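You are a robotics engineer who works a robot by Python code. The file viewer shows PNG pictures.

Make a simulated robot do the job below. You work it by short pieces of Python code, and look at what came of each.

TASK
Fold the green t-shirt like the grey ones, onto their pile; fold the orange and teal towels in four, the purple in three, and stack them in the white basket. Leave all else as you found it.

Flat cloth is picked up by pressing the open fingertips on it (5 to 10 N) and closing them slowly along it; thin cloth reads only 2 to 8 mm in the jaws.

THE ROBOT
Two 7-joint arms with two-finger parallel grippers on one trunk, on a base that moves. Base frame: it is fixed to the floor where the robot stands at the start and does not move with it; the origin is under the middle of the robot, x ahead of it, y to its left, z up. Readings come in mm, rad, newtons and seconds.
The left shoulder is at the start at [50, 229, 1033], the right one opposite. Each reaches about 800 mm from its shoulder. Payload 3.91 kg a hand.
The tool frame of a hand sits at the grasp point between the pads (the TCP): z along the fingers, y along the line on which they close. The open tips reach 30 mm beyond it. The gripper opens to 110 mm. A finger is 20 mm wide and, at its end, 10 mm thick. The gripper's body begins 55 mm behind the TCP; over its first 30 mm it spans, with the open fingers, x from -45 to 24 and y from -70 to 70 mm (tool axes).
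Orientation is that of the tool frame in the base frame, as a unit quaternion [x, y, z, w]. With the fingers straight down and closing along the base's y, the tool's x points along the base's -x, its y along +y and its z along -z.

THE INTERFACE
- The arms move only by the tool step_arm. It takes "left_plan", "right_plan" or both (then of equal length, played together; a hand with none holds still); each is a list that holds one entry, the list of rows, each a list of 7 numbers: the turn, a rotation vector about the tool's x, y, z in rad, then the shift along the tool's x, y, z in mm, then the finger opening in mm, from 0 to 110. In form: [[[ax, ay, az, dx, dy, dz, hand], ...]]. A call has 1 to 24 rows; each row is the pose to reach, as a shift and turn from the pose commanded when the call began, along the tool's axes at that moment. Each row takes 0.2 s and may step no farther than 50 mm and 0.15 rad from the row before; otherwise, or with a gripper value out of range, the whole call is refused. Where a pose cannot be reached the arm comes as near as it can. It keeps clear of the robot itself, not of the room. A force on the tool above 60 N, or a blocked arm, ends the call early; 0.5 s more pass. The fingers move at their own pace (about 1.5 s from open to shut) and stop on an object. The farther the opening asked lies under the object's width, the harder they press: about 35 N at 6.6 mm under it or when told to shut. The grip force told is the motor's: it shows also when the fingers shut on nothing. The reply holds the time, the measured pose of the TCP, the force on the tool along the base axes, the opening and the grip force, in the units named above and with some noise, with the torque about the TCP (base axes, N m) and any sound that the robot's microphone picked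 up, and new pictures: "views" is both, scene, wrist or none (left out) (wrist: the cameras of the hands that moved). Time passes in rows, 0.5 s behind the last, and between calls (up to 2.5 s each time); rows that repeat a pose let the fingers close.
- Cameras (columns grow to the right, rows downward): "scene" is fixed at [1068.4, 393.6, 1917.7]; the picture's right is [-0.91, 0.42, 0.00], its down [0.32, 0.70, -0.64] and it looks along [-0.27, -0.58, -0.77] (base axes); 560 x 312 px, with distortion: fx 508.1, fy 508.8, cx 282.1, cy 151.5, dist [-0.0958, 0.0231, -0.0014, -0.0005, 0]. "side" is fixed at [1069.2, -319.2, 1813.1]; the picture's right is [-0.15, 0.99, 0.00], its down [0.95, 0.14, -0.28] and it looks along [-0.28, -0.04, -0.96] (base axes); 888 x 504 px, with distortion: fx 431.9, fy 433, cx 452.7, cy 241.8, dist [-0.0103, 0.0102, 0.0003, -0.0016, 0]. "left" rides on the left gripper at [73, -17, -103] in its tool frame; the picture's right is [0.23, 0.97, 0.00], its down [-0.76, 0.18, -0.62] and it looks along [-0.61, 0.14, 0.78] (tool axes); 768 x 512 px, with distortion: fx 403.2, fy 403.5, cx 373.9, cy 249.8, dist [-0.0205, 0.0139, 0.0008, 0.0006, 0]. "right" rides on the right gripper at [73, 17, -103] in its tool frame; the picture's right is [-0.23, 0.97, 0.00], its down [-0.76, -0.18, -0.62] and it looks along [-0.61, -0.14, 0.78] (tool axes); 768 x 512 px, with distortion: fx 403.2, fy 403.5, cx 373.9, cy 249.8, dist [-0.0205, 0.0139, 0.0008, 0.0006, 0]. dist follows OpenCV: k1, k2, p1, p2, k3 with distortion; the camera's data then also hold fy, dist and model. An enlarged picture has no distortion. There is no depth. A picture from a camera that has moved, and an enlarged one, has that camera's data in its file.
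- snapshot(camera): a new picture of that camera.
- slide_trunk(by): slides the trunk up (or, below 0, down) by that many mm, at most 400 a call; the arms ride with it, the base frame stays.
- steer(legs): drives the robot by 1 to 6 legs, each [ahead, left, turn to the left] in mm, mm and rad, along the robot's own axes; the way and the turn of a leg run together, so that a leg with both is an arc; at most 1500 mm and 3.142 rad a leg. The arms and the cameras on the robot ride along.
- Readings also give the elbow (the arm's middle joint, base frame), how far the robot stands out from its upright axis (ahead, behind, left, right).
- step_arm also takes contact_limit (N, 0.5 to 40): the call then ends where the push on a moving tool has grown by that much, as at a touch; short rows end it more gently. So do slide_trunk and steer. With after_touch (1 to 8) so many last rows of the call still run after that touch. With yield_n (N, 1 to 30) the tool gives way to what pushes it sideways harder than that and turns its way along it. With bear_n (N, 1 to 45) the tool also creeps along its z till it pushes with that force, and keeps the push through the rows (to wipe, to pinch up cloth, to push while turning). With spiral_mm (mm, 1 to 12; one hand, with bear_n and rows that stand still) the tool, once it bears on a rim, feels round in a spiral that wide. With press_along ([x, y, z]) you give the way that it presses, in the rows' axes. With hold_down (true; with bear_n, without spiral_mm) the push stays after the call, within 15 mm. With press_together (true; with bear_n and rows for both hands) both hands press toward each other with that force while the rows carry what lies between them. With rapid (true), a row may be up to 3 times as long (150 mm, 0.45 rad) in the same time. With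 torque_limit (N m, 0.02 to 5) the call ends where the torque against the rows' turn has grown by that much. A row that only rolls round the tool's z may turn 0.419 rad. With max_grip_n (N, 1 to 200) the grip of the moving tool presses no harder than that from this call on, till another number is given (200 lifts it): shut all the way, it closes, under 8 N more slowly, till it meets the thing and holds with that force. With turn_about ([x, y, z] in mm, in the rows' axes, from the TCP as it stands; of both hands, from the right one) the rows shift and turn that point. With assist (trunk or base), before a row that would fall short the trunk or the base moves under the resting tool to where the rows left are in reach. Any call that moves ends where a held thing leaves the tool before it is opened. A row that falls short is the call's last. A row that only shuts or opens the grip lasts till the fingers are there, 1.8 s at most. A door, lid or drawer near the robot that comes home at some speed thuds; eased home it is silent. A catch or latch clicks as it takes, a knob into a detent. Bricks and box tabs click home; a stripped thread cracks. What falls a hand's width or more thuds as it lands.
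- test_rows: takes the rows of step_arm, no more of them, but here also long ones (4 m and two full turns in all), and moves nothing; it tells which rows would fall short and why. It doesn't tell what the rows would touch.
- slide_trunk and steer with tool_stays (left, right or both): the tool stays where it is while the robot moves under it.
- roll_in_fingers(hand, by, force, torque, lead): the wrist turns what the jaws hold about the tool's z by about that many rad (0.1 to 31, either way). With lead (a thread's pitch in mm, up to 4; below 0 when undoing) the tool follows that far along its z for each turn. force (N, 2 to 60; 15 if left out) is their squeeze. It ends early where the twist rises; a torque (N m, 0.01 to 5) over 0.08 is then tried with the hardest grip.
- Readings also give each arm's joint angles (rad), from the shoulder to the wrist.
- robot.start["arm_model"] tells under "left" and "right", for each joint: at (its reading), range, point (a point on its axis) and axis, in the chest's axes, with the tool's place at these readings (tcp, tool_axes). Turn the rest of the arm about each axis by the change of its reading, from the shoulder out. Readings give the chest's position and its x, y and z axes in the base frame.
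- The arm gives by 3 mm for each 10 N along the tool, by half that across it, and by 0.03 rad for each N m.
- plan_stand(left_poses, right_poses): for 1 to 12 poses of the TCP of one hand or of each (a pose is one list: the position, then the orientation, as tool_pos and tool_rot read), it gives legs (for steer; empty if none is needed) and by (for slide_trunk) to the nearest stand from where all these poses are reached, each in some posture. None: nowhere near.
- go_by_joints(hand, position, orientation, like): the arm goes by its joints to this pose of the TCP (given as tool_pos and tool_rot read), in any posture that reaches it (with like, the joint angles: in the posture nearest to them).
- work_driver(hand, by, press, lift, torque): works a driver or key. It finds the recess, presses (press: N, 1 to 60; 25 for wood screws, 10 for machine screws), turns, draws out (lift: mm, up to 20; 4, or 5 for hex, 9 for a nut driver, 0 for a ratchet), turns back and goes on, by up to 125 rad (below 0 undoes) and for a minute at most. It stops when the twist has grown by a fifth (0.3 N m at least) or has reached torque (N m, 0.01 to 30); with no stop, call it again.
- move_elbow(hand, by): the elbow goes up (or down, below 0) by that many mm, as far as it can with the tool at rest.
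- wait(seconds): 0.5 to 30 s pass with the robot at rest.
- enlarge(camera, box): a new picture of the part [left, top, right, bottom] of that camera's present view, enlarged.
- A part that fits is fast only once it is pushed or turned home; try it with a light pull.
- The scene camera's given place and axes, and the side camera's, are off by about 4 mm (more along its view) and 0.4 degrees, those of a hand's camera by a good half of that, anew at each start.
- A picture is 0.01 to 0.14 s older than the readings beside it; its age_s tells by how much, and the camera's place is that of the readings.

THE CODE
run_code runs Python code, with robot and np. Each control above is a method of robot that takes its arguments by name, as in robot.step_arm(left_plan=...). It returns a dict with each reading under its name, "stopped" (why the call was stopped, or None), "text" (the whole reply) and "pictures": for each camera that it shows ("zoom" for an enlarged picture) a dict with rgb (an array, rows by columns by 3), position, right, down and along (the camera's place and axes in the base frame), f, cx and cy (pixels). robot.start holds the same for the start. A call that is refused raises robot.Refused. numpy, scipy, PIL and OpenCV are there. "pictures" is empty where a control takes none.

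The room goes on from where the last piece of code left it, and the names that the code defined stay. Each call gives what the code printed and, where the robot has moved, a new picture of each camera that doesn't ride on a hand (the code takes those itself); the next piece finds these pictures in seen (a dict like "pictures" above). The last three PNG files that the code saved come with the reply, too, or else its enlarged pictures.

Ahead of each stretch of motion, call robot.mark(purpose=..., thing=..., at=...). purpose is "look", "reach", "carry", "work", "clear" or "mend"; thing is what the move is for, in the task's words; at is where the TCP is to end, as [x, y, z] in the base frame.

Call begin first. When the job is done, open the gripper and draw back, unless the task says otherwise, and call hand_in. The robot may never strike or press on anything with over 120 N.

Request:
begin()

```text
The code runs in /workdir/runs/start0.
time_s: 0.0
left_tool_pos: [415.9, -48.1, 1033.5]
left_tool_rot: [-0.004, 1.0, 0.002, 0.004]
left_ft_force: [0.0, 0.0, 0.0]
left_ft_torque: [0.0, 0.0, 0.0]
left_width: 110.0
left_grip_force: 0.0
left_joint angles: [2.059, 0.08, -1.58, 1.375, 2.037, -1.695, 1.328]
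left_elbow: [323.9, 233.9, 1178.1]
right_tool_pos: [319.5, -391.4, 944.0]
right_tool_rot: [-0.003, 1.0, 0.003, 0.004]
right_ft_force: [0.0, 0.0, 0.0]
right_ft_torque: [0.0, 0.0, 0.0]
right_width: 110.0
right_grip_force: 0.0
right_joint angles: [0.236, 1.845, -0.033, 2.133, -1.232, 1.592, -2.618]
right_elbow: [50.1, -527.9, 1117.9]
trunk travel left (down, up): [-253.0, 250.0]
robot x, y, heading: [-1.3, -1.9, 0.005]
stands out: [460.0, 300.0, 300.0, 600.0]
chest position: [-0.1, -0.2, 1032.6]
chest axes: [[1.0, 0.0, 0.0], [0.0, 1.0, 0.0], [0.0, 0.0, 1.0]]
at 0 s; pictures: scene, side
```

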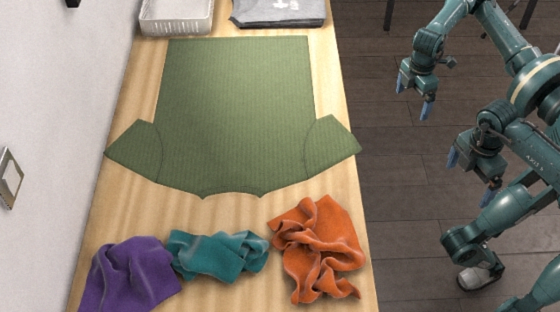

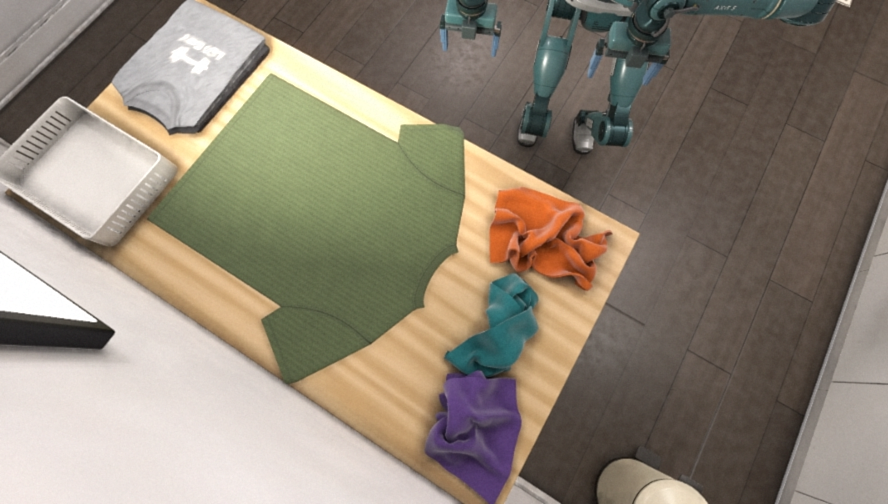

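```python
import numpy as np, cv2, json
from PIL import Image
print(robot.start.keys())
for k,v in robot.start['pictures'].items():
    print(k, {a:(b if a!='rgb' else b.shape) for a,b in v.items()})
print(json.dumps(robot.start['arm_model'],default=str))
print(robot.start['text'])
r=robot.snapshot(camera='side'); im=r['pictures']['side']['rgb']
Image.fromarray(im).resize((1776,1008),Image.LANCZOS).save('side.png')
r=robot.snapshot(camera='scene'); im=r['pictures']['scene']['rgb']
Image.fromarray(im).resize((1680,936),Image.LANCZOS).save('scene.png')
```

```text
dict_keys(['stopped', 'text', 'time_s', 'left_tool_pos', 'left_tool_rot', 'left_ft_force', 'left_ft_torque', 'left_width', 'left_grip_force', 'left_joint angles', 'left_elbow', 'right_tool_pos', 'right_tool_rot', 'right_ft_force', 'right_ft_torque', 'right_width', 'right_grip_force', 'right_joint angles', 'right_elbow', 'trunk travel left (down, up)', 'robot x, y, heading', 'stands out', 'chest position', 'chest axes', 'pictures', 'arm_model'])
scene {'position': array([1068.4,  393.6, 1917.7]), 'right': array([-0.9094,  0.4159,  0.    ]), 'down': array([ 0.3186,  0.6966, -0.6428]), 'along': array([-0.2673, -0.5846, -0.766 ]), 'f': 508.1, 'cx': 282.1, 'cy': 151.5, 'fy': 508.8, 'dist': array([-0.0958,  0.0231, -0.0014, -0.0005,  0.    ]), 'model': 'radial', 'age_s': 0.053, 'rgb': (312, 560, 3)}
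right {'position': array([ 246.2, -374.9, 1047.3]), 'right': array([0.2211, 0.9752, 0.0072]), 'down': array([ 0.7582, -0.1766,  0.6276]), 'along': array([ 0.6134, -0.1332, -0.7785]), 'f': 403.2, 'cx': 373.9, 'cy': 249.8, 'fy': 403.5, 'dist': array([-0.0205,  0.0139,  0.0008,  0.0006,  0.    ]), 'model': 'radial', 'age_s': 0.051, 'rgb': (512, 768, 3)}
left {'position': array([ 342.6,  -66.4, 1136.2]), 'right': array([-0.2348,  0.9721,  0.0033]), 'down': array([0.7563, 0.1805, 0.6288]), 'along': array([ 0.6106,  0.1502, -0.7776]), 'f': 403.2, 'cx': 373.9, 'cy': 249.8, 'fy': 403.5, 'dist': array([-0.0205,  0.0139,  0.0008,  0.0006,  0.    ]), 'model': 'radial', 'age_s': 0.054, 'rgb': (512, 768, 3)}
side {'position': array([1069.2, -319.2, 1813.1]), 'right': array([-0.1505,  0.9886,  0.    ]), 'down': array([ 0.9491,  0.1445, -0.28  ]), 'along': array([-0.2768, -0.0421, -0.96  ]), 'f': 431.9, 'cx': 452.7, 'cy': 241.8, 'fy': 433.0, 'dist': array([-0.0103,  0.0102,  0.0003, -0.0016,  0.    ]), 'model': 'radial', 'age_s': 0.03, 'rgb': (504, 888, 3)}
{"left": {"at": [2.05896, 0.08063, -1.57952, 1.37462, 2.03732, -1.69402, 1.32785], "range": [[-1.15192, 2.96706], [-0.40143, 2.56563], [-2.56563, 2.56563], [0.03491, 2.51327], [-2.86234, 2.86234], [-2.00713, 2.00713], [-3.00197, 3.00197]], "point": [[50.0, 164.6, 0.0], [50.0, 229.0, 0.0], [131.9, 236.5, 43.5], [324.4, 234.0, 145.5], [364.9, 147.1, 166.2], [414.9, -49.1, 190.8], [415.3, -48.9, 135.8]], "axis": [[0.0, -1.0, 0.0], [-0.4691, 0.0, 0.8832], [-0.8803, -0.0805, -0.4676], [0.4684, 0.0086, -0.8835], [-0.2452, 0.9619, -0.1206], [-0.9688, -0.2478, -0.007], [-0.0062, -0.0041, 1.0]], "slides": [false, false, false, false, false, false, false], "tcp": [416.1, -48.3, 0.8], "tool_axes": [[-1.0, -0.0076, -0.0063], [-0.0076, 1.0, 0.004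], [0.0062, 0.0041, -1.0]]}, "right": {"at": [0.23597, 1.84534, -0.03368, 2.13367, -1.2329, 1.59209, -2.61712], "range": [[-1.15192, 2.96706], [-0.40143, 2.56563], [-2.56563, 2.56563], [0.03491, 2.51327], [-2.86234, 2.86234], [-2.00713, 2.00713], [-3.00197, 3.00197]], "point": [[50.0, -164.6, 0.0], [50.0, -229.0, 0.0], [44.1, -318.5, 24.5], [49.9, -527.6, 85.8], [142.1, -495.4, 95.3], [318.0, -392.2, 101.4], [318.4, -391.9, 46.4]], "axis": [[0.0, -1.0, 0.0], [-0.9723, 0.0, -0.2337], [-0.0634, -0.9626, 0.2636], [-0.192, 0.2709, 0.9432], [0.8621, 0.5058, 0.0302], [-0.5061, 0.8625, 0.0007], [0.0073, 0.005, -1.0]], "slides": [false, false, false, false, false, false, false], "tcp": [319.3, -391.2, -88.6], "tool_axes": [[-1.0, -0.0062, -0.0073], [-0.0062, 1.0, 0.005], [0.0073, 0.005, -1.0]]}}
time_s: 0.0
left_tool_pos: [415.9, -48.1, 1033.5]
left_tool_rot: [-0.004, 1.0, 0.002, 0.004]
left_ft_force: [0.0, 0.0, 0.0]
left_ft_torque: [0.0, 0.0, 0.0]
left_width: 110.0
left_grip_force: 0.0
left_joint angles: [2.059, 0.08, -1.58, 1.375, 2.037, -1.695, 1.328]
left_elbow: [323.9, 233.9, 1178.1]
right_tool_pos: [319.5, -391.4, 944.0]
right_tool_rot: [-0.003, 1.0, 0.003, 0.004]
right_ft_force: [0.0, 0.0, 0.0]
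right_ft_torque: [0.0, 0.0, 0.0]
right_width: 110.0
right_grip_force: 0.0
right_joint angles: [0.236, 1.845, -0.033, 2.133, -1.232, 1.592, -2.618]
right_elbow: [50.1, -527.9, 1117.9]
trunk travel left (down, up): [-253.0, 250.0]
robot x, y, heading: [-1.3, -1.9, 0.005]
stands out: [460.0, 300.0, 300.0, 600.0]
chest position: [-0.1, -0.2, 1032.6]
chest axes: [[1.0, 0.0, 0.0], [0.0, 1.0, 0.0], [0.0, 0.0, 1.0]]
at 0 s; pictures: side.png, scene.png
```

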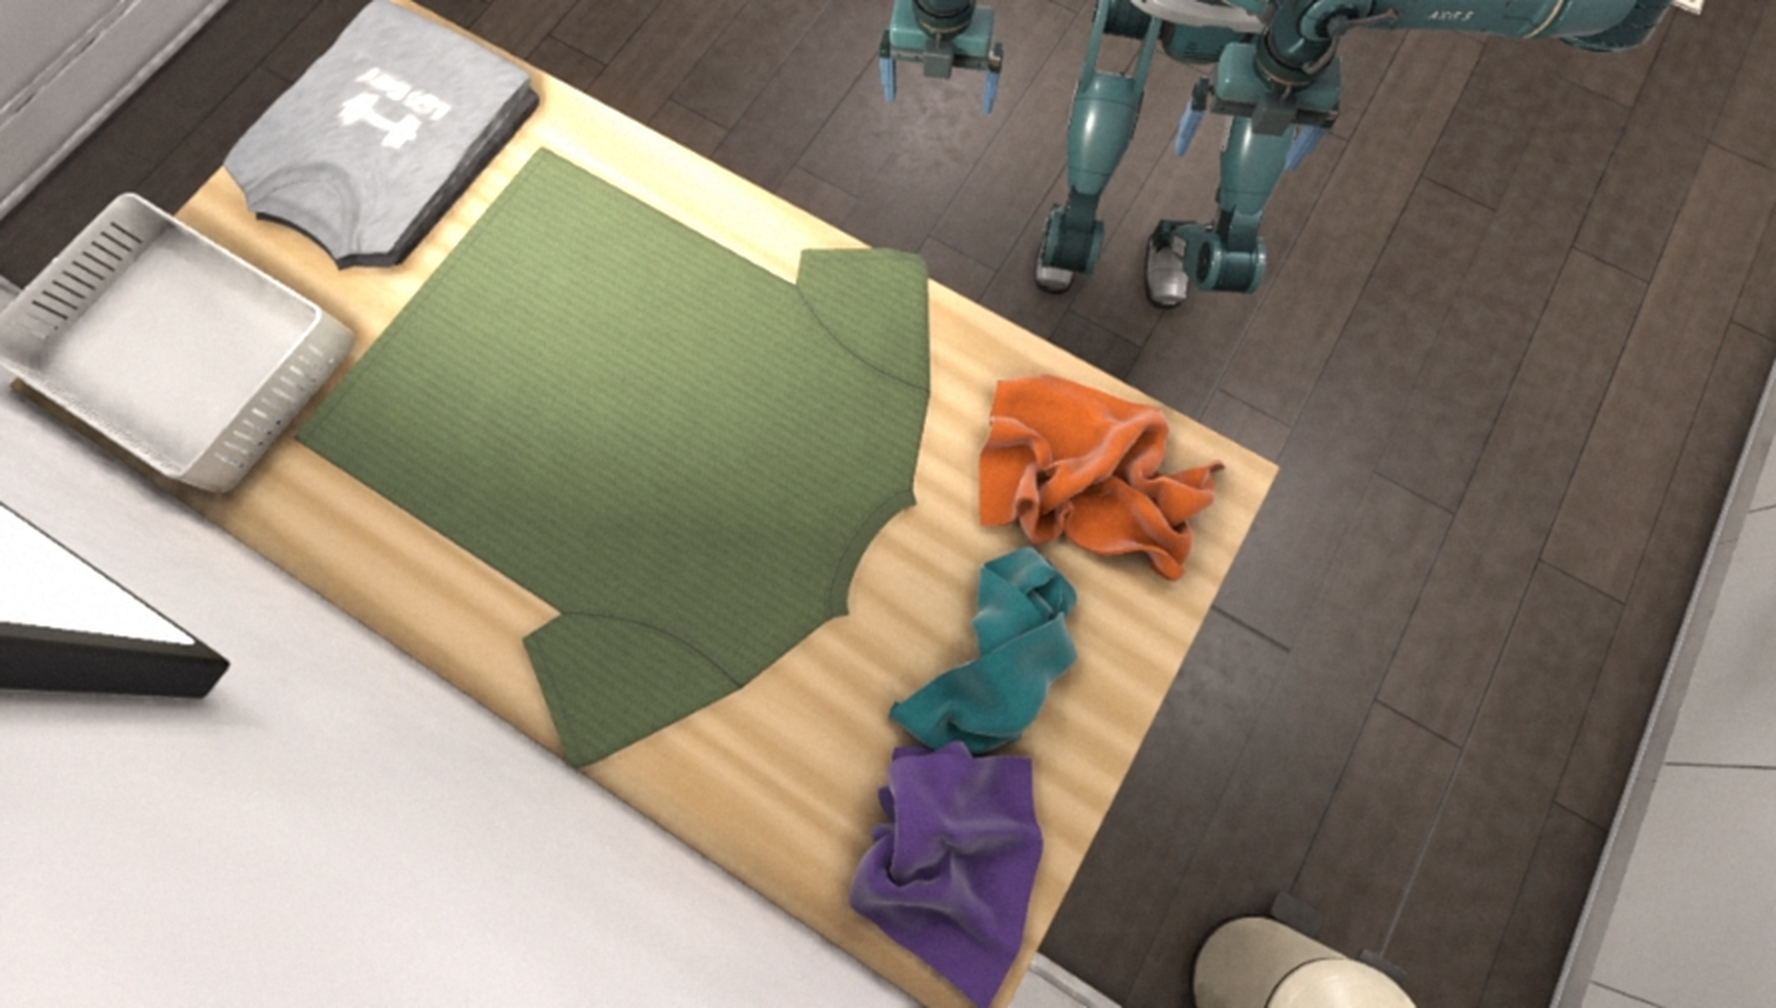

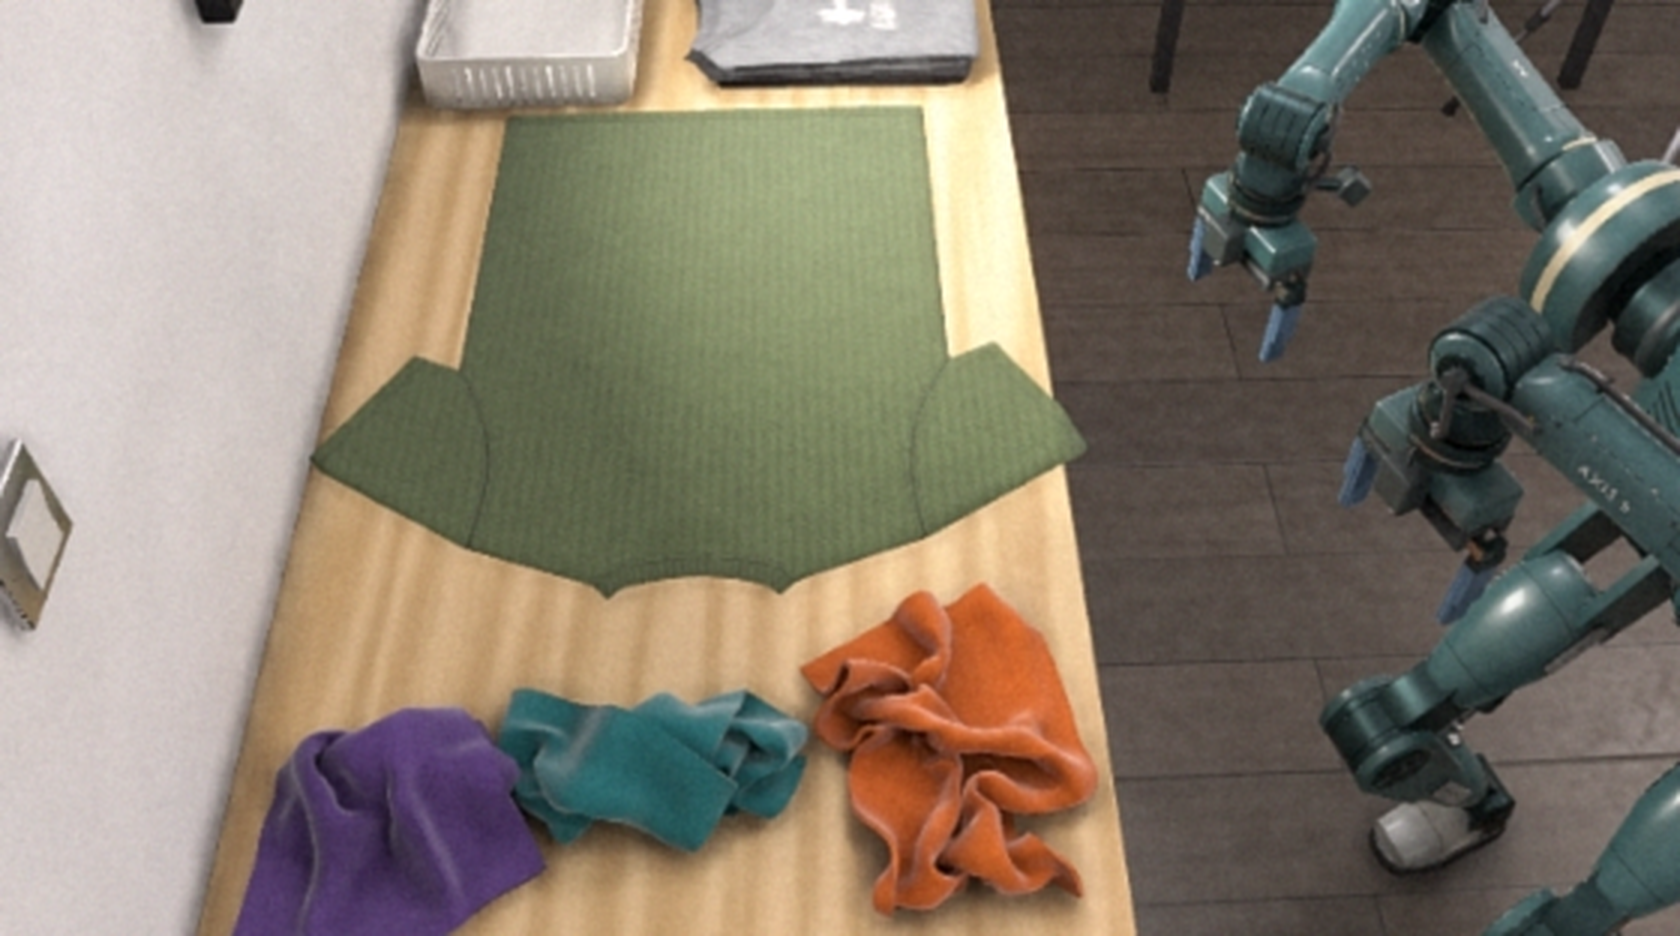

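```python
def camK(c):
    return np.array([[c['f'],0,c['cx']],[0,c.get('fy',c['f']),c['cy']],[0,0,1.]]), np.array(c.get('dist',np.zeros(5)),float)
def camR(c):
    R=np.array([c['right'],c['down'],c['along']],float)
    u,s,vt=np.linalg.svd(R); return u@vt
def ray(c,uv):
    K,d=camK(c)
    p=cv2.undistortPoints(np.array(uv,float).reshape(-1,1,2),K,d).reshape(-1,2)
    v=np.c_[p,np.ones(len(p))]@camR(c)
    return v/np.linalg.norm(v,axis=1,keepdims=True)
def onz(c,uv,z):
    v=ray(c,uv); o=np.array(c['position'],float)
    t=(z-o[2])/v[:,2]
    P=o+v*t[:,None]
    return P[0] if np.ndim(uv)==1 else P
def proj(c,P):
    K,d=camK(c); P=np.array(P,float); one=P.ndim==1
    X=(P.reshape(-1,3)-np.array(c['position']))@camR(c).T
    x=X[:,0]/X[:,2]; y=X[:,1]/X[:,2]; r2=x*x+y*y
    k1,k2,p1,p2,k3=d
    rad=1+k1*r2+k2*r2**2+k3*r2**3
    xd=x*rad+2*p1*x*y+p2*(r2+2*x*x); yd=y*rad+p1*(r2+2*y*y)+2*p2*x*y
    uv=np.c_[K[0,0]*xd+K[0,2],K[1,1]*yd+K[1,2]]
    uv[(X[:,2]<=1)|(r2>2.5)]=-1e4
    return uv[0] if one else uv
def tri(*obs):
    A=np.zeros((3,3));b=np.zeros(3);L=[]
    for c,uv in obs:
        v=ray(c,uv)[0];o=np.array(c['position']);M=np.eye(3)-np.outer(v,v);A+=M;b+=M@o;L.append((M,o))
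    P=np.linalg.solve(A,b)
    return P,[round(float(np.linalg.norm(M@(P-o))),1) for M,o in L]
np.set_printoptions(precision=1,suppress=True,linewidth=160)
S0=robot.start['pictures']
sc,sd=S0['scene'],S0['side']
def u3(p): return (np.array(p)+0.5)/3-0.5
def u2(p): return (np.array(p)+0.5)/2-0.5
pairs={'hemN':((921,106),(542,147)),'hemF':((508,117),(296,438)),'pitN':((948,357),(797,283)),'pitF':((461,369),(560,612)),
'slN_low':((995,342),(802,250)),'slF_low':((414,356),(524,638)),'slF_top':((311,459),(577,768)),'neckN':((781,594),(915,503)),'neckF':((608,599),(848,614)),'shN':((924,538),(930,389)),'shF':((468,547),(743,687))}
for k,(a,b) in pairs.items():
    print(k,*tri((sc,u3(a)),(sd,u2(b))))
Image.fromarray(S0['left']['rgb']).save('l.png');Image.fromarray(S0['right']['rgb']).save('r.png')
z=robot.enlarge(camera='side',box=[90,0,290,150]); Image.fromarray(z['pictures']['zoom']['rgb']).save('z.png'); print({a:(b if a!='rgb' else b.shape) for a,b in z['pictures']['zoom'].items()})
```

```text
hemN [ 355.3 -949.3  771.9] [0.1, 0.1]
hemF [  822.1 -1146.7   767.3] [2.1, 2.1]
pitN [ 521.9 -548.9  784.7] [2.1, 2.1]
pitF [ 987.1 -751.6  773.6] [2.8, 2.8]
slN_low [ 465.5 -553.6  776.7] [0.3, 0.3]
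slF_low [1025.8 -782.1  782. ] [0.9, 0.9]
slF_top [1155.2 -679.5  790.9] [3.1, 3.1]
neckN [ 794.3 -349.7  781.8] [0.2, 0.2]
neckF [ 940.3 -408.3  783.1] [1.0, 1.0]
shN [ 645.7 -352.6  783.2] [3.3, 3.3]
shF [1041.5 -513.6  788.5] [1.7, 1.7]
{'position': array([1069.2, -319.2, 1813.1]), 'right': array([-0.2,  1. ,  0. ]), 'down': array([ 0.9,  0.1, -0.3]), 'along': array([-0.3, -0. , -1. ]), 'f': 1452.7, 'cx': 1326.3, 'cy': 812.8, 'age_s': 0.03, 'rgb': (505, 888, 3)}
at 0 s; pictures: l.png, r.png, z.png
```

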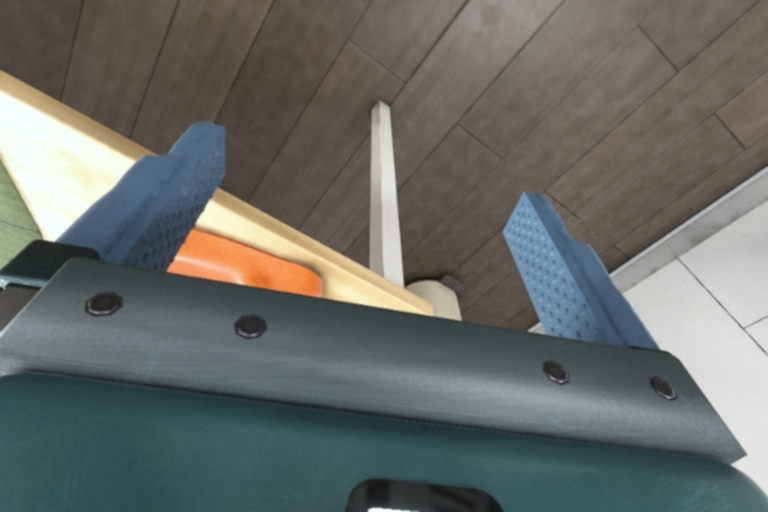

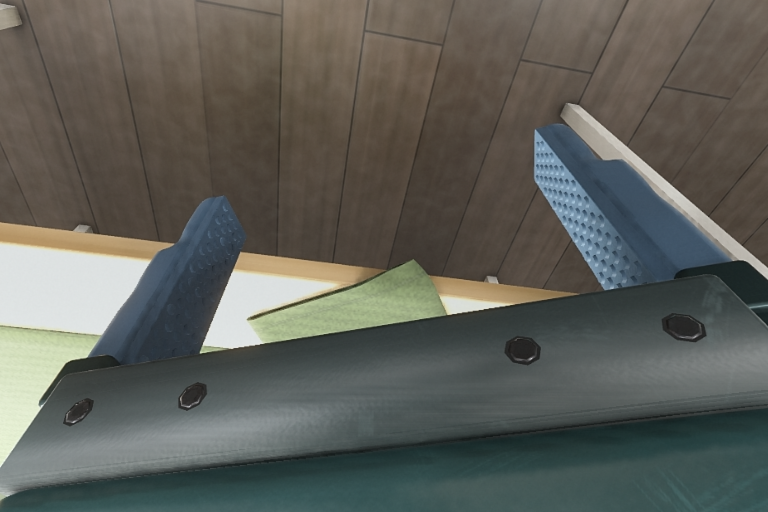

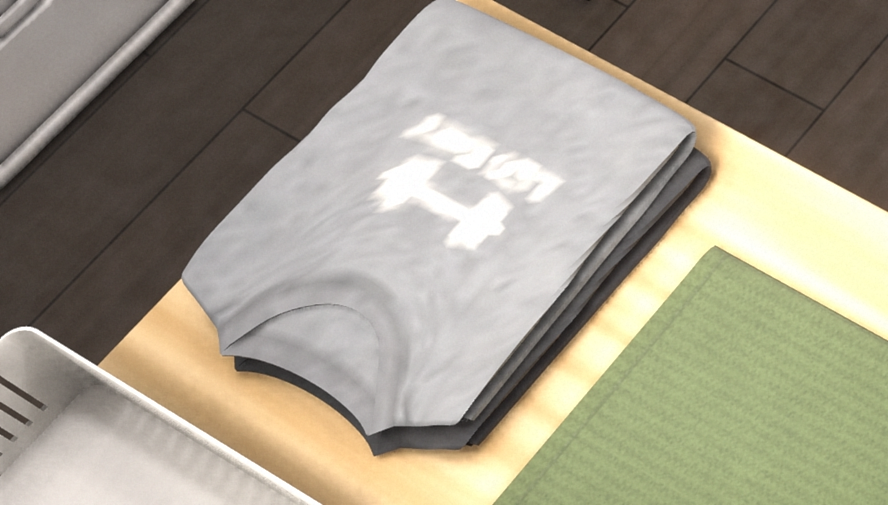

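```python
ZT=775.
for nm,c,pts in [('side',sd,[u2((1279,467)),u2((410,0)),u2((1005,1005)),u2((176,214)),u2((12,385)),u2((900,995))]),('scene',sc,[u3((1137,934)),u3((990,2)),u3((197,932)),u3((405,105))])]:
    print(nm,onz(c,np.array(pts),ZT))
```

```text
side [[  676.7    98.    775. ]
 [  136.6 -1210.9   775. ]
 [ 1324.8  -172.7   775. ]
 [  538.8 -1414.2   775. ]
 [  811.5 -1522.9   775. ]
 [ 1332.1  -285.    775. ]]
scene [[  666.5    60.6   775. ]
 [  174.4 -1108.7   775. ]
 [ 1342.8  -244.6   775. ]
 [  930.8 -1215.6   775. ]]
at 0 s; pictures: none, as the robot has not moved
```

```python
TH=np.radians(-22.6)
RT=np.array([[np.cos(TH),-np.sin(TH),0],[np.sin(TH),np.cos(TH),0],[0,0,1]])
def T2B(p): return np.array(p,float)@RT.T
def B2T(p): return np.array(p,float)@RT
def ortho(c,z=None,u=(500,1400),v=(-1250,450),s=1.0,grid=100,name=None):
    # picture as the robot sees the table: up = +u, left = +v
    z=ZT if z is None else z
    us=np.arange(u[1],u[0],-1/s); vs=np.arange(v[1],v[0],-1/s)
    VV,UU=np.meshgrid(vs,us)
    P=T2B(np.c_[UU.ravel(),VV.ravel(),np.full(UU.size,z)])
    uv=proj(c,P).astype(np.float32)
    im=cv2.remap(np.ascontiguousarray(c['rgb']),uv[:,0].reshape(UU.shape),uv[:,1].reshape(UU.shape),cv2.INTER_CUBIC)
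    if grid:
        ov=im.copy()
        for a in range(int(np.ceil(u[0]/grid))*grid,int(u[1])+1,grid):
            y=int(round((u[1]-a)*s)); cv2.line(ov,(0,y),(im.shape[1],y),(255,255,255),1)
        for b in range(int(np.ceil(v[0]/grid))*grid,int(v[1])+1,grid):
            x=int(round((v[1]-b)*s)); cv2.line(ov,(x,0),(x,im.shape[0]),(255,255,255),1)
        im=cv2.addWeighted(im,0.72,ov,0.28,0)
        for a in range(int(np.ceil(u[0]/grid))*grid,int(u[1])+1,grid):
            y=int(round((u[1]-a)*s)); cv2.putText(im,str(a),(2,y-2),0,0.42,(255,255,0),1,cv2.LINE_AA)
        for b in range(int(np.ceil(v[0]/grid))*grid,int(v[1])+1,grid):
            x=int(round((v[1]-b)*s)); cv2.putText(im,str(b),(x+2,12),0,0.42,(255,255,0),1,cv2.LINE_AA)
    if name: Image.fromarray(im).save(name)
    return im
ortho(sd,name='o1.png');ortho(sc,name='o2.png')
for k,(a,b) in pairs.items():
    print(k,B2T(onz(sc,u3(a),ZT+2)),B2T(onz(sd,u2(b),ZT+2)))
```

```text
hemN [ 693.4 -733.2  777. ] [ 694.9 -735.6  777. ]
hemF [1194.9 -731.5  777. ] [1200.6 -733.4  777. ]
pitN [ 693.5 -311.8  777. ] [ 687.6 -310.7  777. ]
pitF [1196.5 -312.6  777. ] [1202.3 -312.   777. ]
slN_low [ 642.8 -331.7  777. ] [ 642.3 -332.3  777. ]
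slF_low [1248.5 -333.1  777. ] [1249.1 -329.6  777. ]
slF_top [1330.8 -196.1  777. ] [1333.6 -186.4  777. ]
neckN [868.  -20.8 777. ] [866.4 -18.3 777. ]
neckF [1025.2  -20.3  777. ] [1025.5  -16.   777. ]
shN [733.9 -79.7 777. ] [726.2 -80.2 777. ]
shF [1160.6  -83.3  777. ] [1161.   -75.4  777. ]
at 0 s; pictures: o1.png, o2.png
```

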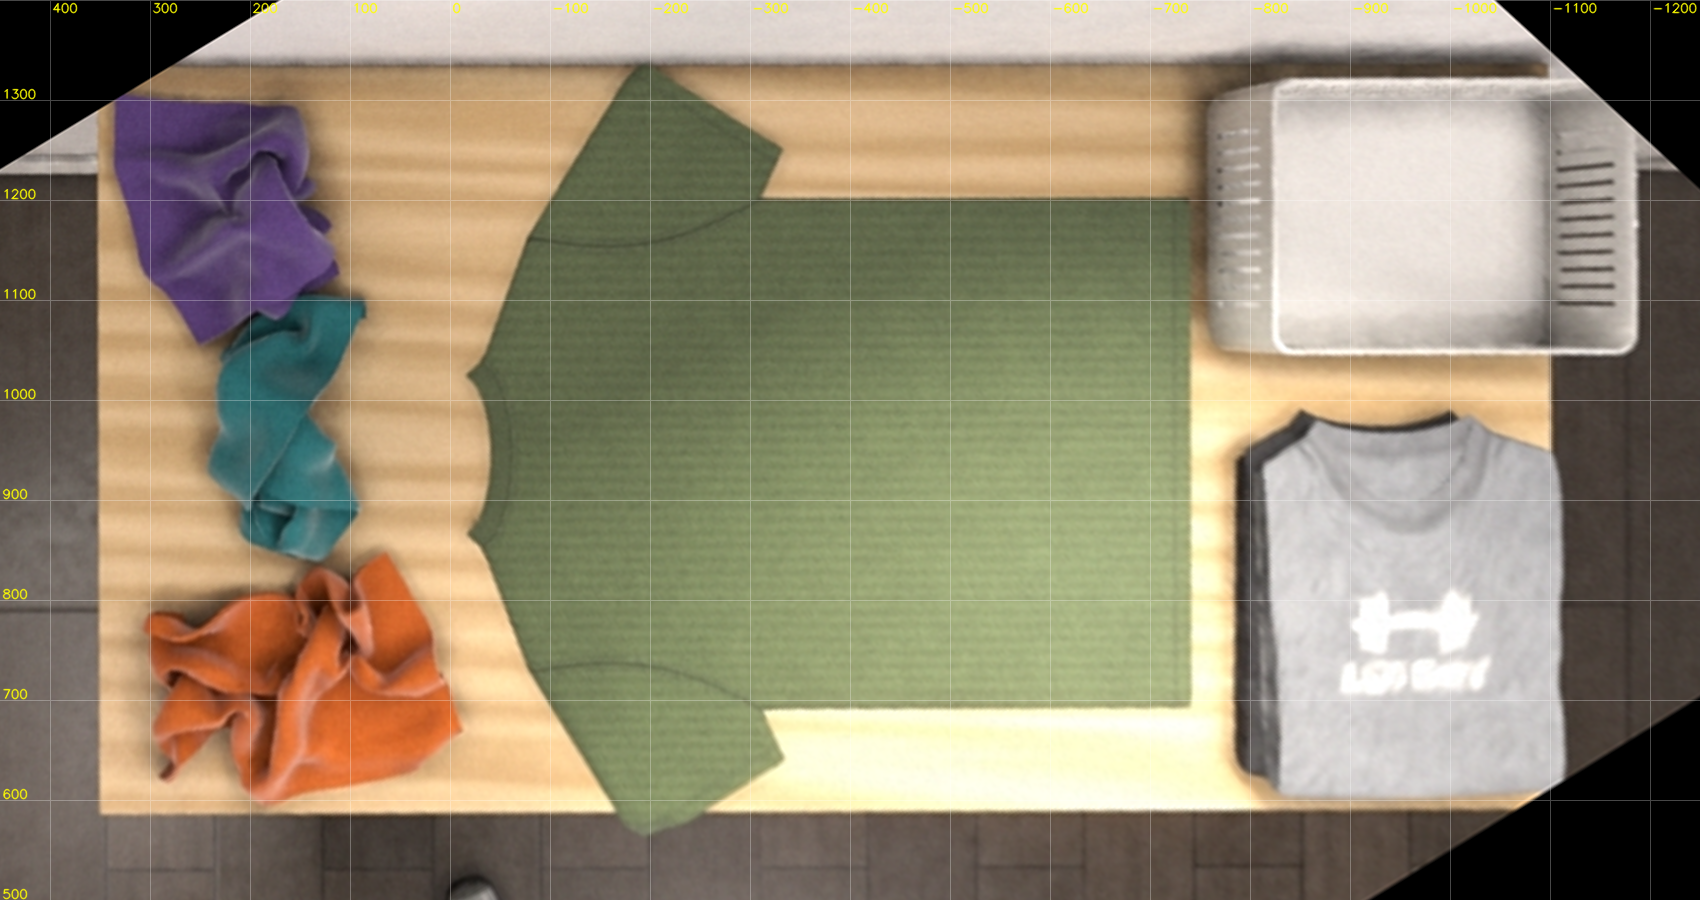

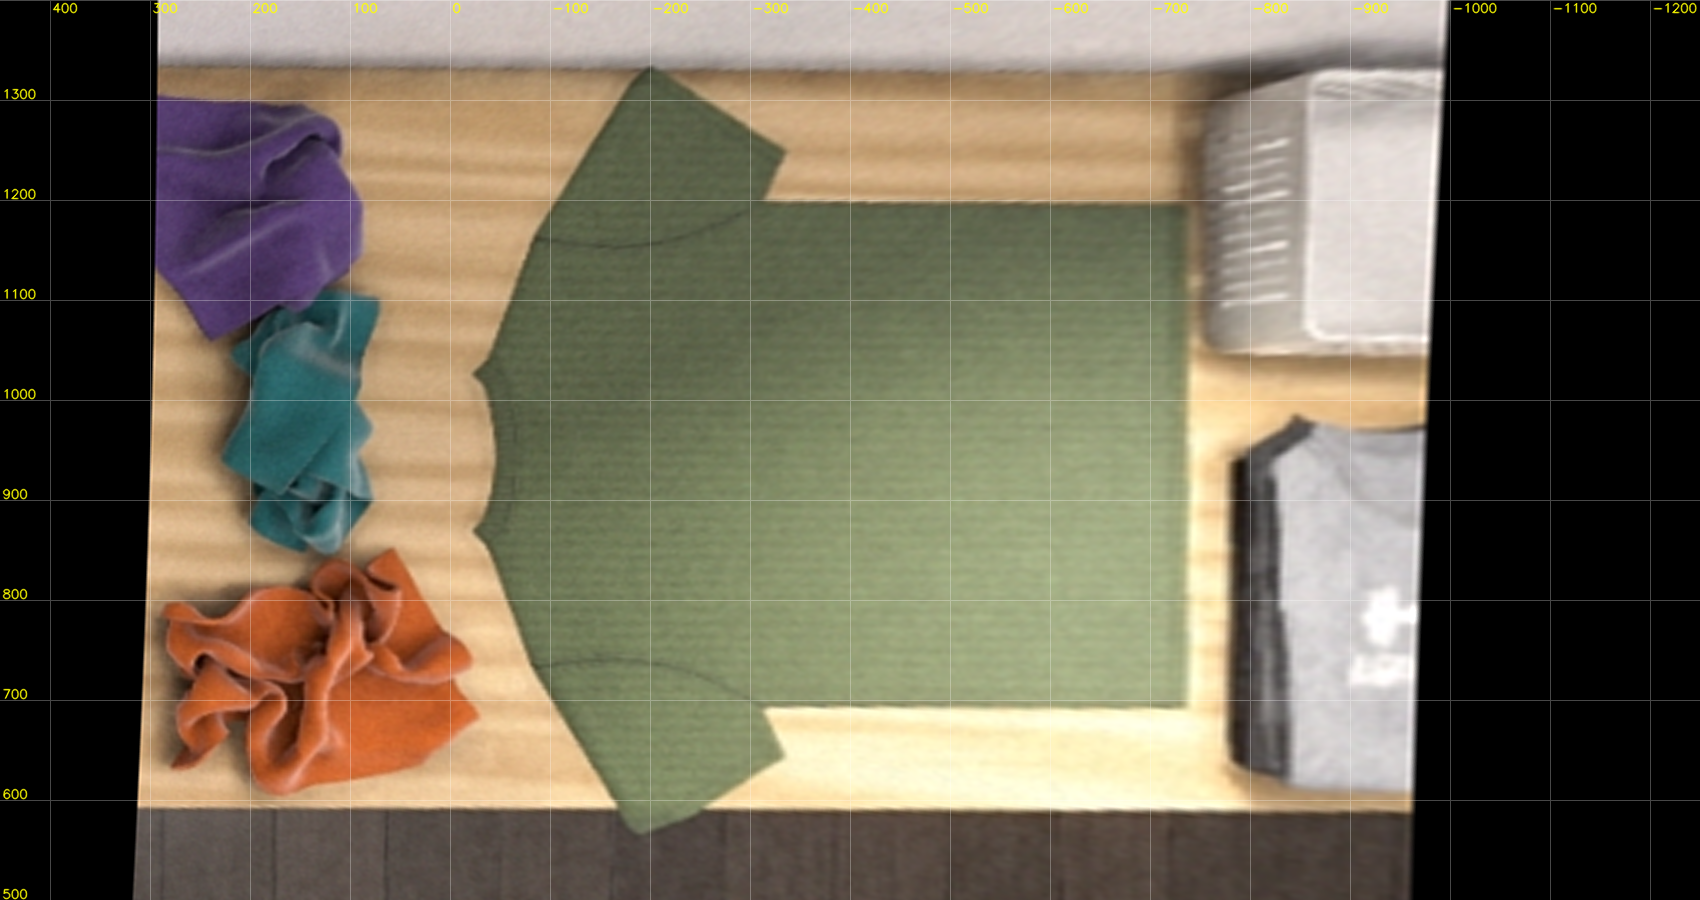

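```python
ortho(sd,z=0,u=(-700,1600),v=(-2300,1700),s=0.42,grid=200,name='f1.png')
z=robot.enlarge(camera='side',box=[420,0,720,170]); Image.fromarray(z['pictures']['zoom']['rgb']).save('z.png')
z=robot.enlarge(camera='scene',box=[360,0,560,312]); Image.fromarray(z['pictures']['zoom']['rgb']).save('z2.png')
```

```text
at 0 s; pictures: f1.png, z.png, z2.png
```

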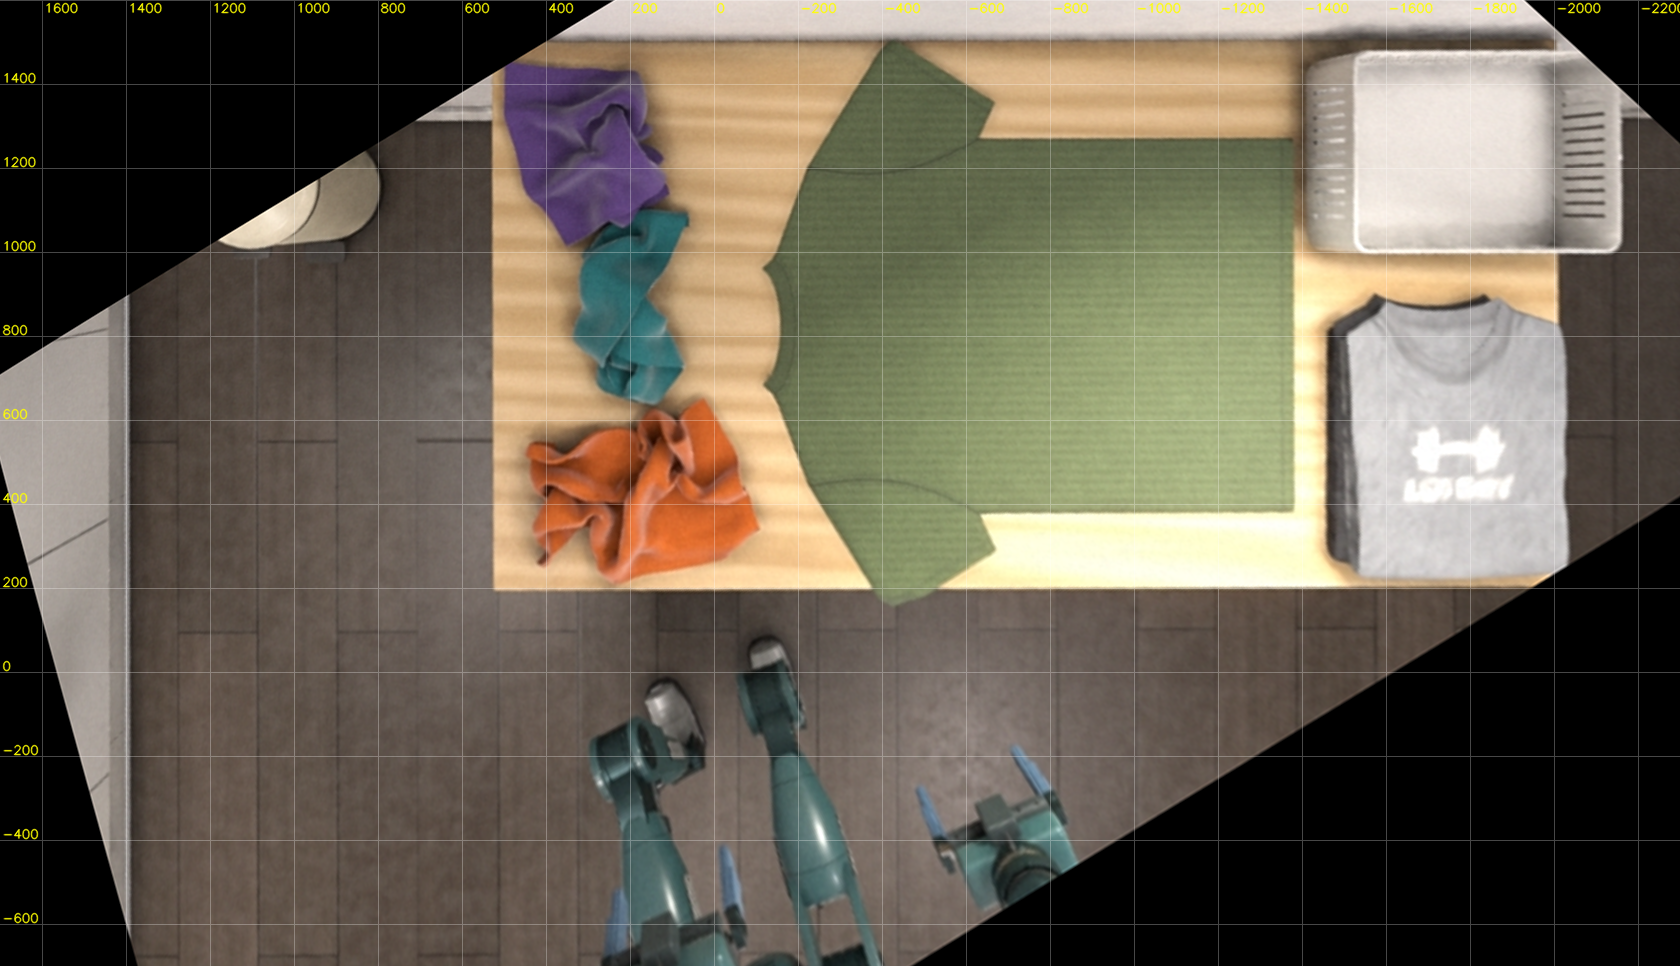

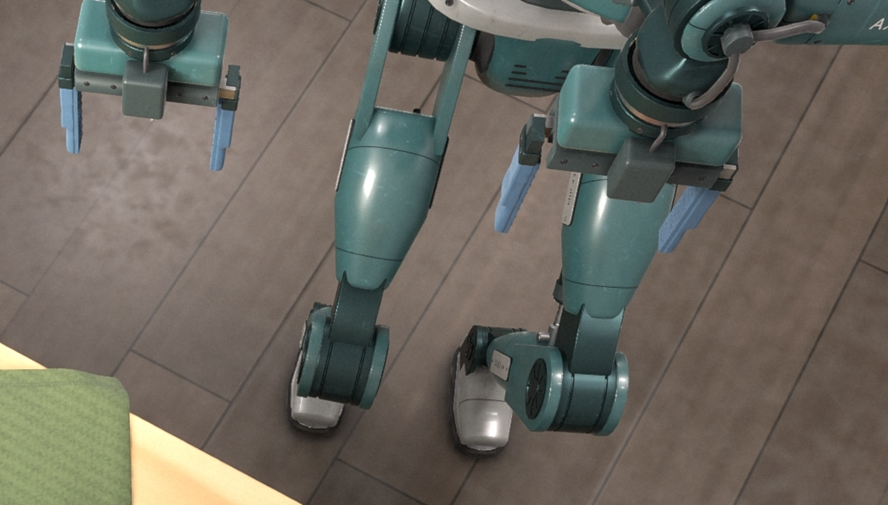

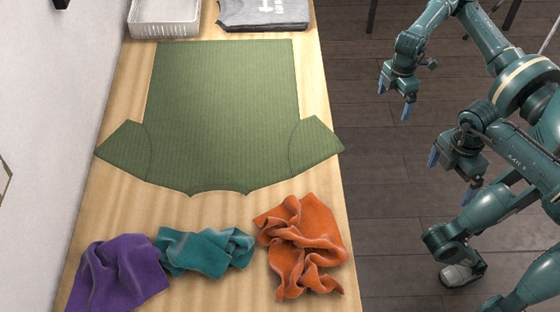

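```python
from scipy.spatial.transform import Rotation as Rot, Slerp
R0=np.array([[-1,0,0],[0,1,0],[0,0,-1.]])
def Rz(d): return Rot.from_euler('z',d,degrees=True).as_matrix()
def ori(yaw=0,tilt=0,tdir=0):
    """tool orientation in the TABLE frame: fingers down, closing along v turned by yaw; then tips swung by tilt toward direction tdir (0=+u, 90=+v)"""
    ax=np.array([np.sin(np.radians(tdir)),-np.cos(np.radians(tdir)),0])
    return Rot.from_rotvec(ax*np.radians(tilt)).as_matrix()@Rz(yaw)@R0
print(ori(0,30,0)[:,2],ori(0,30,90)[:,2])
def pose7(p,R): return [float(x) for x in T2B(p)]+[float(x) for x in Rot.from_matrix(RT@R).as_quat()]
for u,t in [(900,0),(1000,0),(1050,0),(1100,0),(1150,30),(1200,45),(1250,45),(1280,60)]:
    try:
        r=robot.plan_stand(left_poses=[pose7([u,-150,805],ori(0,t))],right_poses=[pose7([u,-700,805],ori(0,t))])
        print(u,t,r['text'])
    except Exception as e: print(u,t,e)
```

```text
[ 0.5  0.  -0.9] [ 0.   0.5 -0.9]
900 0 legs: [[300.0, -375.0, 0.0], [0.0, 0.0, -0.262]]
by: 0.0
1000 0 legs: [[300.0, -450.0, 0.0], [0.0, 0.0, -0.262]]
by: 0.0
1050 0 legs: None
by: None
1100 0 legs: None
by: None
1150 30 legs: None
by: None
1200 45 legs: None
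by: None
1250 45 legs: None
by: None
1280 60 legs: None
by: None
at 0 s; pictures: scene, side
```

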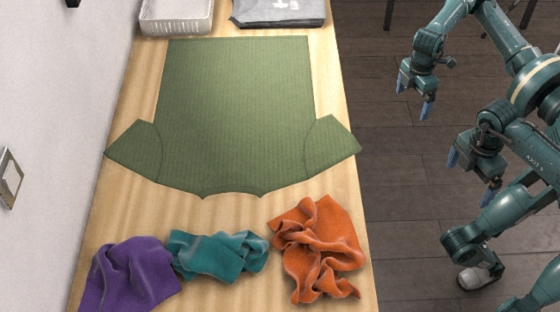

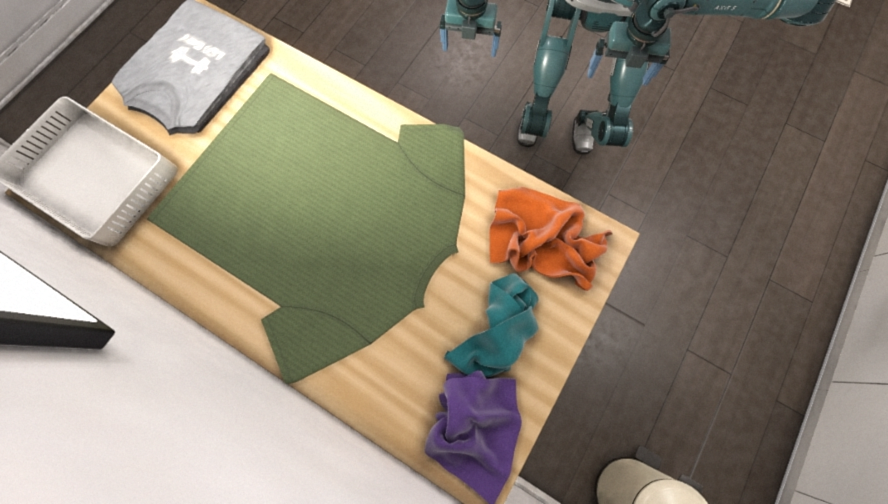

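```python
from scipy.optimize import least_squares
AM=robot.start['arm_model']
def rodr(a,t):
    K=np.array([[0,-a[2],a[1]],[a[2],0,-a[0]],[-a[1],a[0],0]]); return np.eye(3)+np.sin(t)*K+(1-np.cos(t))*K@K
_M={}
for h in('left','right'):
    m=AM[h]; ax=np.array(m['axis']);ax/=np.linalg.norm(ax,axis=1,keepdims=True)
    ta=np.array(m['tool_axes']).T; u_,s_,v_=np.linalg.svd(ta)
    _M[h]=dict(at=np.array(m['at']),pt=np.array(m['point']),ax=ax,tcp=np.array(m['tcp']),R=u_@v_,rng=np.array(m['range']))
def fk(h,q,full=False):
    m=_M[h];R=np.eye(3);t=np.zeros(3);pts=[];axs=[]
    for i in range(7):
        pts.append(R@m['pt'][i]+t);axs.append(R@m['ax'][i])
        Ri=rodr(m['ax'][i],q[i]-m['at'][i]); ti=m['pt'][i]-Ri@m['pt'][i]
        t=R@ti+t;R=R@Ri
    p=R@m['tcp']+t;Rt=R@m['R']
    return (p,Rt,np.array(pts),np.array(axs)) if full else (p,Rt)
def ik(h,p,R,q0,marg=0.05,it=80):
    m=_M[h];q=np.array(q0,float);lo=m['rng'][:,0]+marg;hi=m['rng'][:,1]-marg
    for k in range(it):
        pp,RR,pts,axs=fk(h,q,True)
        e=np.r_[(p-pp)/300,Rot.from_matrix(R@RR.T).as_rotvec()]
        if np.linalg.norm(e)<1e-3:break
        J=np.r_[np.cross(axs,pp-pts).T/300,axs.T]
        w=np.ones(7)
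        for _ in range(3):
            Jw=J*w; dq=w*(Jw.T@np.linalg.solve(Jw@Jw.T+2e-3*np.eye(6),e))
            bad=((q<=lo+1e-6)&(dq<0))|((q>=hi-1e-6)&(dq>0))
            if not bad.any():break
            w[bad]=0
        n=np.abs(dq).max()
        if n>0.3:dq*=0.3/n
        q=np.clip(q+dq,lo,hi)
    pp,RR=fk(h,q)
    return q,np.linalg.norm(p-pp),Rot.from_matrix(R@RR.T).magnitude()
for h in('left','right'):
    p,R,pts,axs=fk(h,np.zeros(7),True); print(h,p,'\n',pts,'\n',np.round(axs,2),'\n',R)
    for e in (0.035,0.2,0.4,0.6):
        q=np.zeros(7);q[3]=e;p,R,pts,axs=fk(h,q,True);print(e,np.linalg.norm(pts[5]-pts[1]))
for u,v,t in [(1050,-100,0),(1100,-100,0),(1150,-100,30),(1200,-100,45),(1250,-100,45),(1280,-100,60),(1200,200,0),(1200,200,40),(1180,-930,30),(1180,-930,60)]:
    for h in ('left','right'):
        r=robot.plan_stand(**{h+'_poses':[pose7([u,v,805],ori(0,t))]})
        L=r['legs']
        print(u,v,t,h,L,r['by'], None if not L else B2T([L[0][0],L[0][1],0]))
```

```text
left [  50.1  229.  -800. ] 
 [[  50.   164.6    0. ]
 [  50.   229.     0. ]
 [  50.   229.   -93. ]
 [  70.1  228.9 -310. ]
 [  50.1  229.  -406. ]
 [  50.1  228.9 -610. ]
 [  50.2  229.  -665. ]] 
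 [[ 0. -1.  0.]
 [ 1.  0.  0.]
 [-0.  0.  1.]
 [ 0. -1.  0.]
 [-0.  0.  1.]
 [ 0. -1.  0.]
 [-0.  0.  1.]] 
 [[-1. -0.  0.]
 [-0.  1. -0.]
 [-0. -0. -1.]]
0.035 610.572309424344
0.2 610.9128479765327
0.4 605.7576302768142
0.6 594.5515611497692
right [  49.8 -229.  -800.1] 
 [[  50.  -164.6    0. ]
 [  50.  -229.     0. ]
 [  50.  -229.   -93. ]
 [  69.9 -229.  -310. ]
 [  49.9 -229.  -406.1]
 [  49.9 -229.  -610.1]
 [  49.9 -229.  -665.1]] 
 [[ 0. -1.  0.]
 [-1.  0.  0.]
 [-0.  0. -1.]
 [ 0. -1. -0.]
 [-0.  0. -1.]
 [ 0. -1. -0.]
 [-0.  0. -1.]] 
 [[-1. -0. -0.]
 [-0.  1.  0.]
 [ 0.  0. -1.]]
0.035 610.7348763860139
0.2 611.069366156787
0.4 605.905377180078
0.6 594.6890420946929
1050 -100 0 left [[300.0, -300.0, 0.0], [0.0, 0.0, -1.047]] 0.0 [ 392.3 -161.7    0. ]
1050 -100 0 right [[375.0, -150.0, 0.0], [0.0, 0.0, 0.262]] 0.0 [403.8   5.6   0. ]
1100 -100 0 left [[300.0, -300.0, 0.0], [0.0, 0.0, -1.571]] 0.0 [ 392.3 -161.7    0. ]
1100 -100 0 right [[375.0, -150.0, 0.0], [0.0, 0.0, 0.262]] 0.0 [403.8   5.6   0. ]
1150 -100 30 left [[300.0, -300.0, 0.0], [0.0, 0.0, -1.047]] 0.0 [ 392.3 -161.7    0. ]
1150 -100 30 right [[375.0, -150.0, 0.0], [0.0, 0.0, 0.262]] 0.0 [403.8   5.6   0. ]
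1200 -100 45 left [[300.0, -225.0, 0.0], [0.0, 0.0, -1.571]] 0.0 [363.4 -92.4   0. ]
1200 -100 45 right [[375.0, -150.0, 0.0], [0.0, 0.0, 0.262]] 0.0 [403.8   5.6   0. ]
1250 -100 45 left [[300.0, -300.0, 0.0], [0.0, 0.0, -1.571]] -100.0 [ 392.3 -161.7    0. ]
1250 -100 45 right [[300.0, -300.0, 0.0], [0.0, 0.0, 1.047]] -100.0 [ 392.3 -161.7    0. ]
1280 -100 60 left [[300.0, -300.0, 0.0], [0.0, 0.0, -1.571]] -100.0 [ 392.3 -161.7    0. ]
1280 -100 60 right [[300.0, -300.0, 0.0], [0.0, 0.0, 1.047]] -100.0 [ 392.3 -161.7    0. ]
1200 200 0 left [[1050.0, 150.0, 0.0], [0.0, 0.0, -1.571]] 0.0 [911.7 542.    0. ]
1200 200 0 right [[900.0, 375.0, 0.0]] 0.0 [686.8 692.1   0. ]
1200 200 40 left [[375.0, -150.0, 0.0], [0.0, 0.0, -1.047]] -100.0 [403.8   5.6   0. ]
1200 200 40 right [[375.0, -75.0, 0.0], [0.0, 0.0, 1.047]] 0.0 [375.   74.9   0. ]
1180 -930 30 left [[75.0, -825.0, 0.0], [0.0, 0.0, -1.571]] 0.0 [ 386.3 -732.8    0. ]
1180 -930 30 right [[75.0, -825.0, 0.0], [0.0, 0.0, 0.524]] 0.0 [ 386.3 -732.8    0. ]
1180 -930 60 left [[75.0, -825.0, 0.0], [0.0, 0.0, -1.571]] 0.0 [ 386.3 -732.8    0. ]
1180 -930 60 right [[150.0, -750.0, 0.0]] 0.0 [ 426.7 -634.8    0. ]
at 0 s; pictures: scene, side
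```

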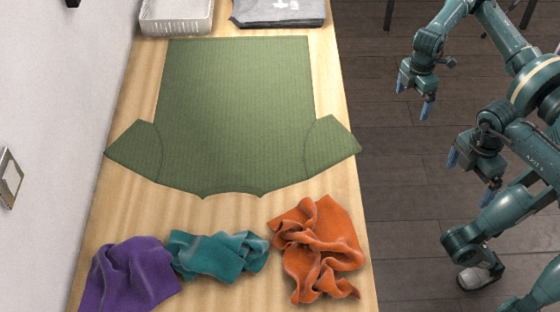

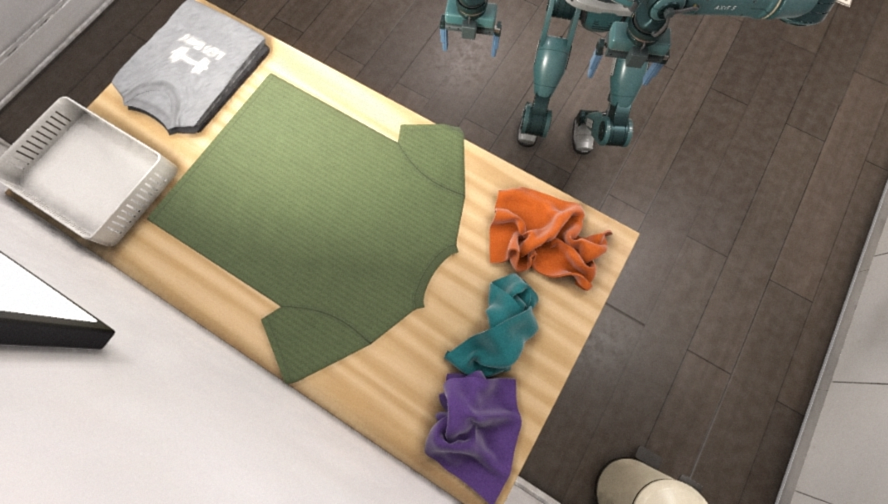

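```python
def zoom(cam,box,name=None):
    z=robot.enlarge(camera=cam,box=[int(round(b)) for b in box])['pictures']['zoom']
    if name: Image.fromarray(z['rgb']).save(name)
    return z
zA=zoom('scene',[222,0,338,50],'a.png')
zB=zoom('side',[100,0,290,140],'b.png')
zC=zoom('side',[0,85,200,255],'c.png')
for z in (zA,zB,zC): print(z['rgb'].shape,z['f'],z['cx'],z['cy'])
```

```text
(312, 560, 3) 2430.5 290.0 763.9
(505, 888, 3) 1556.3 1371.4 870.7
(505, 888, 3) 1283.9 1375.4 465.5
at 0 s; pictures: a.png, b.png, c.png
```

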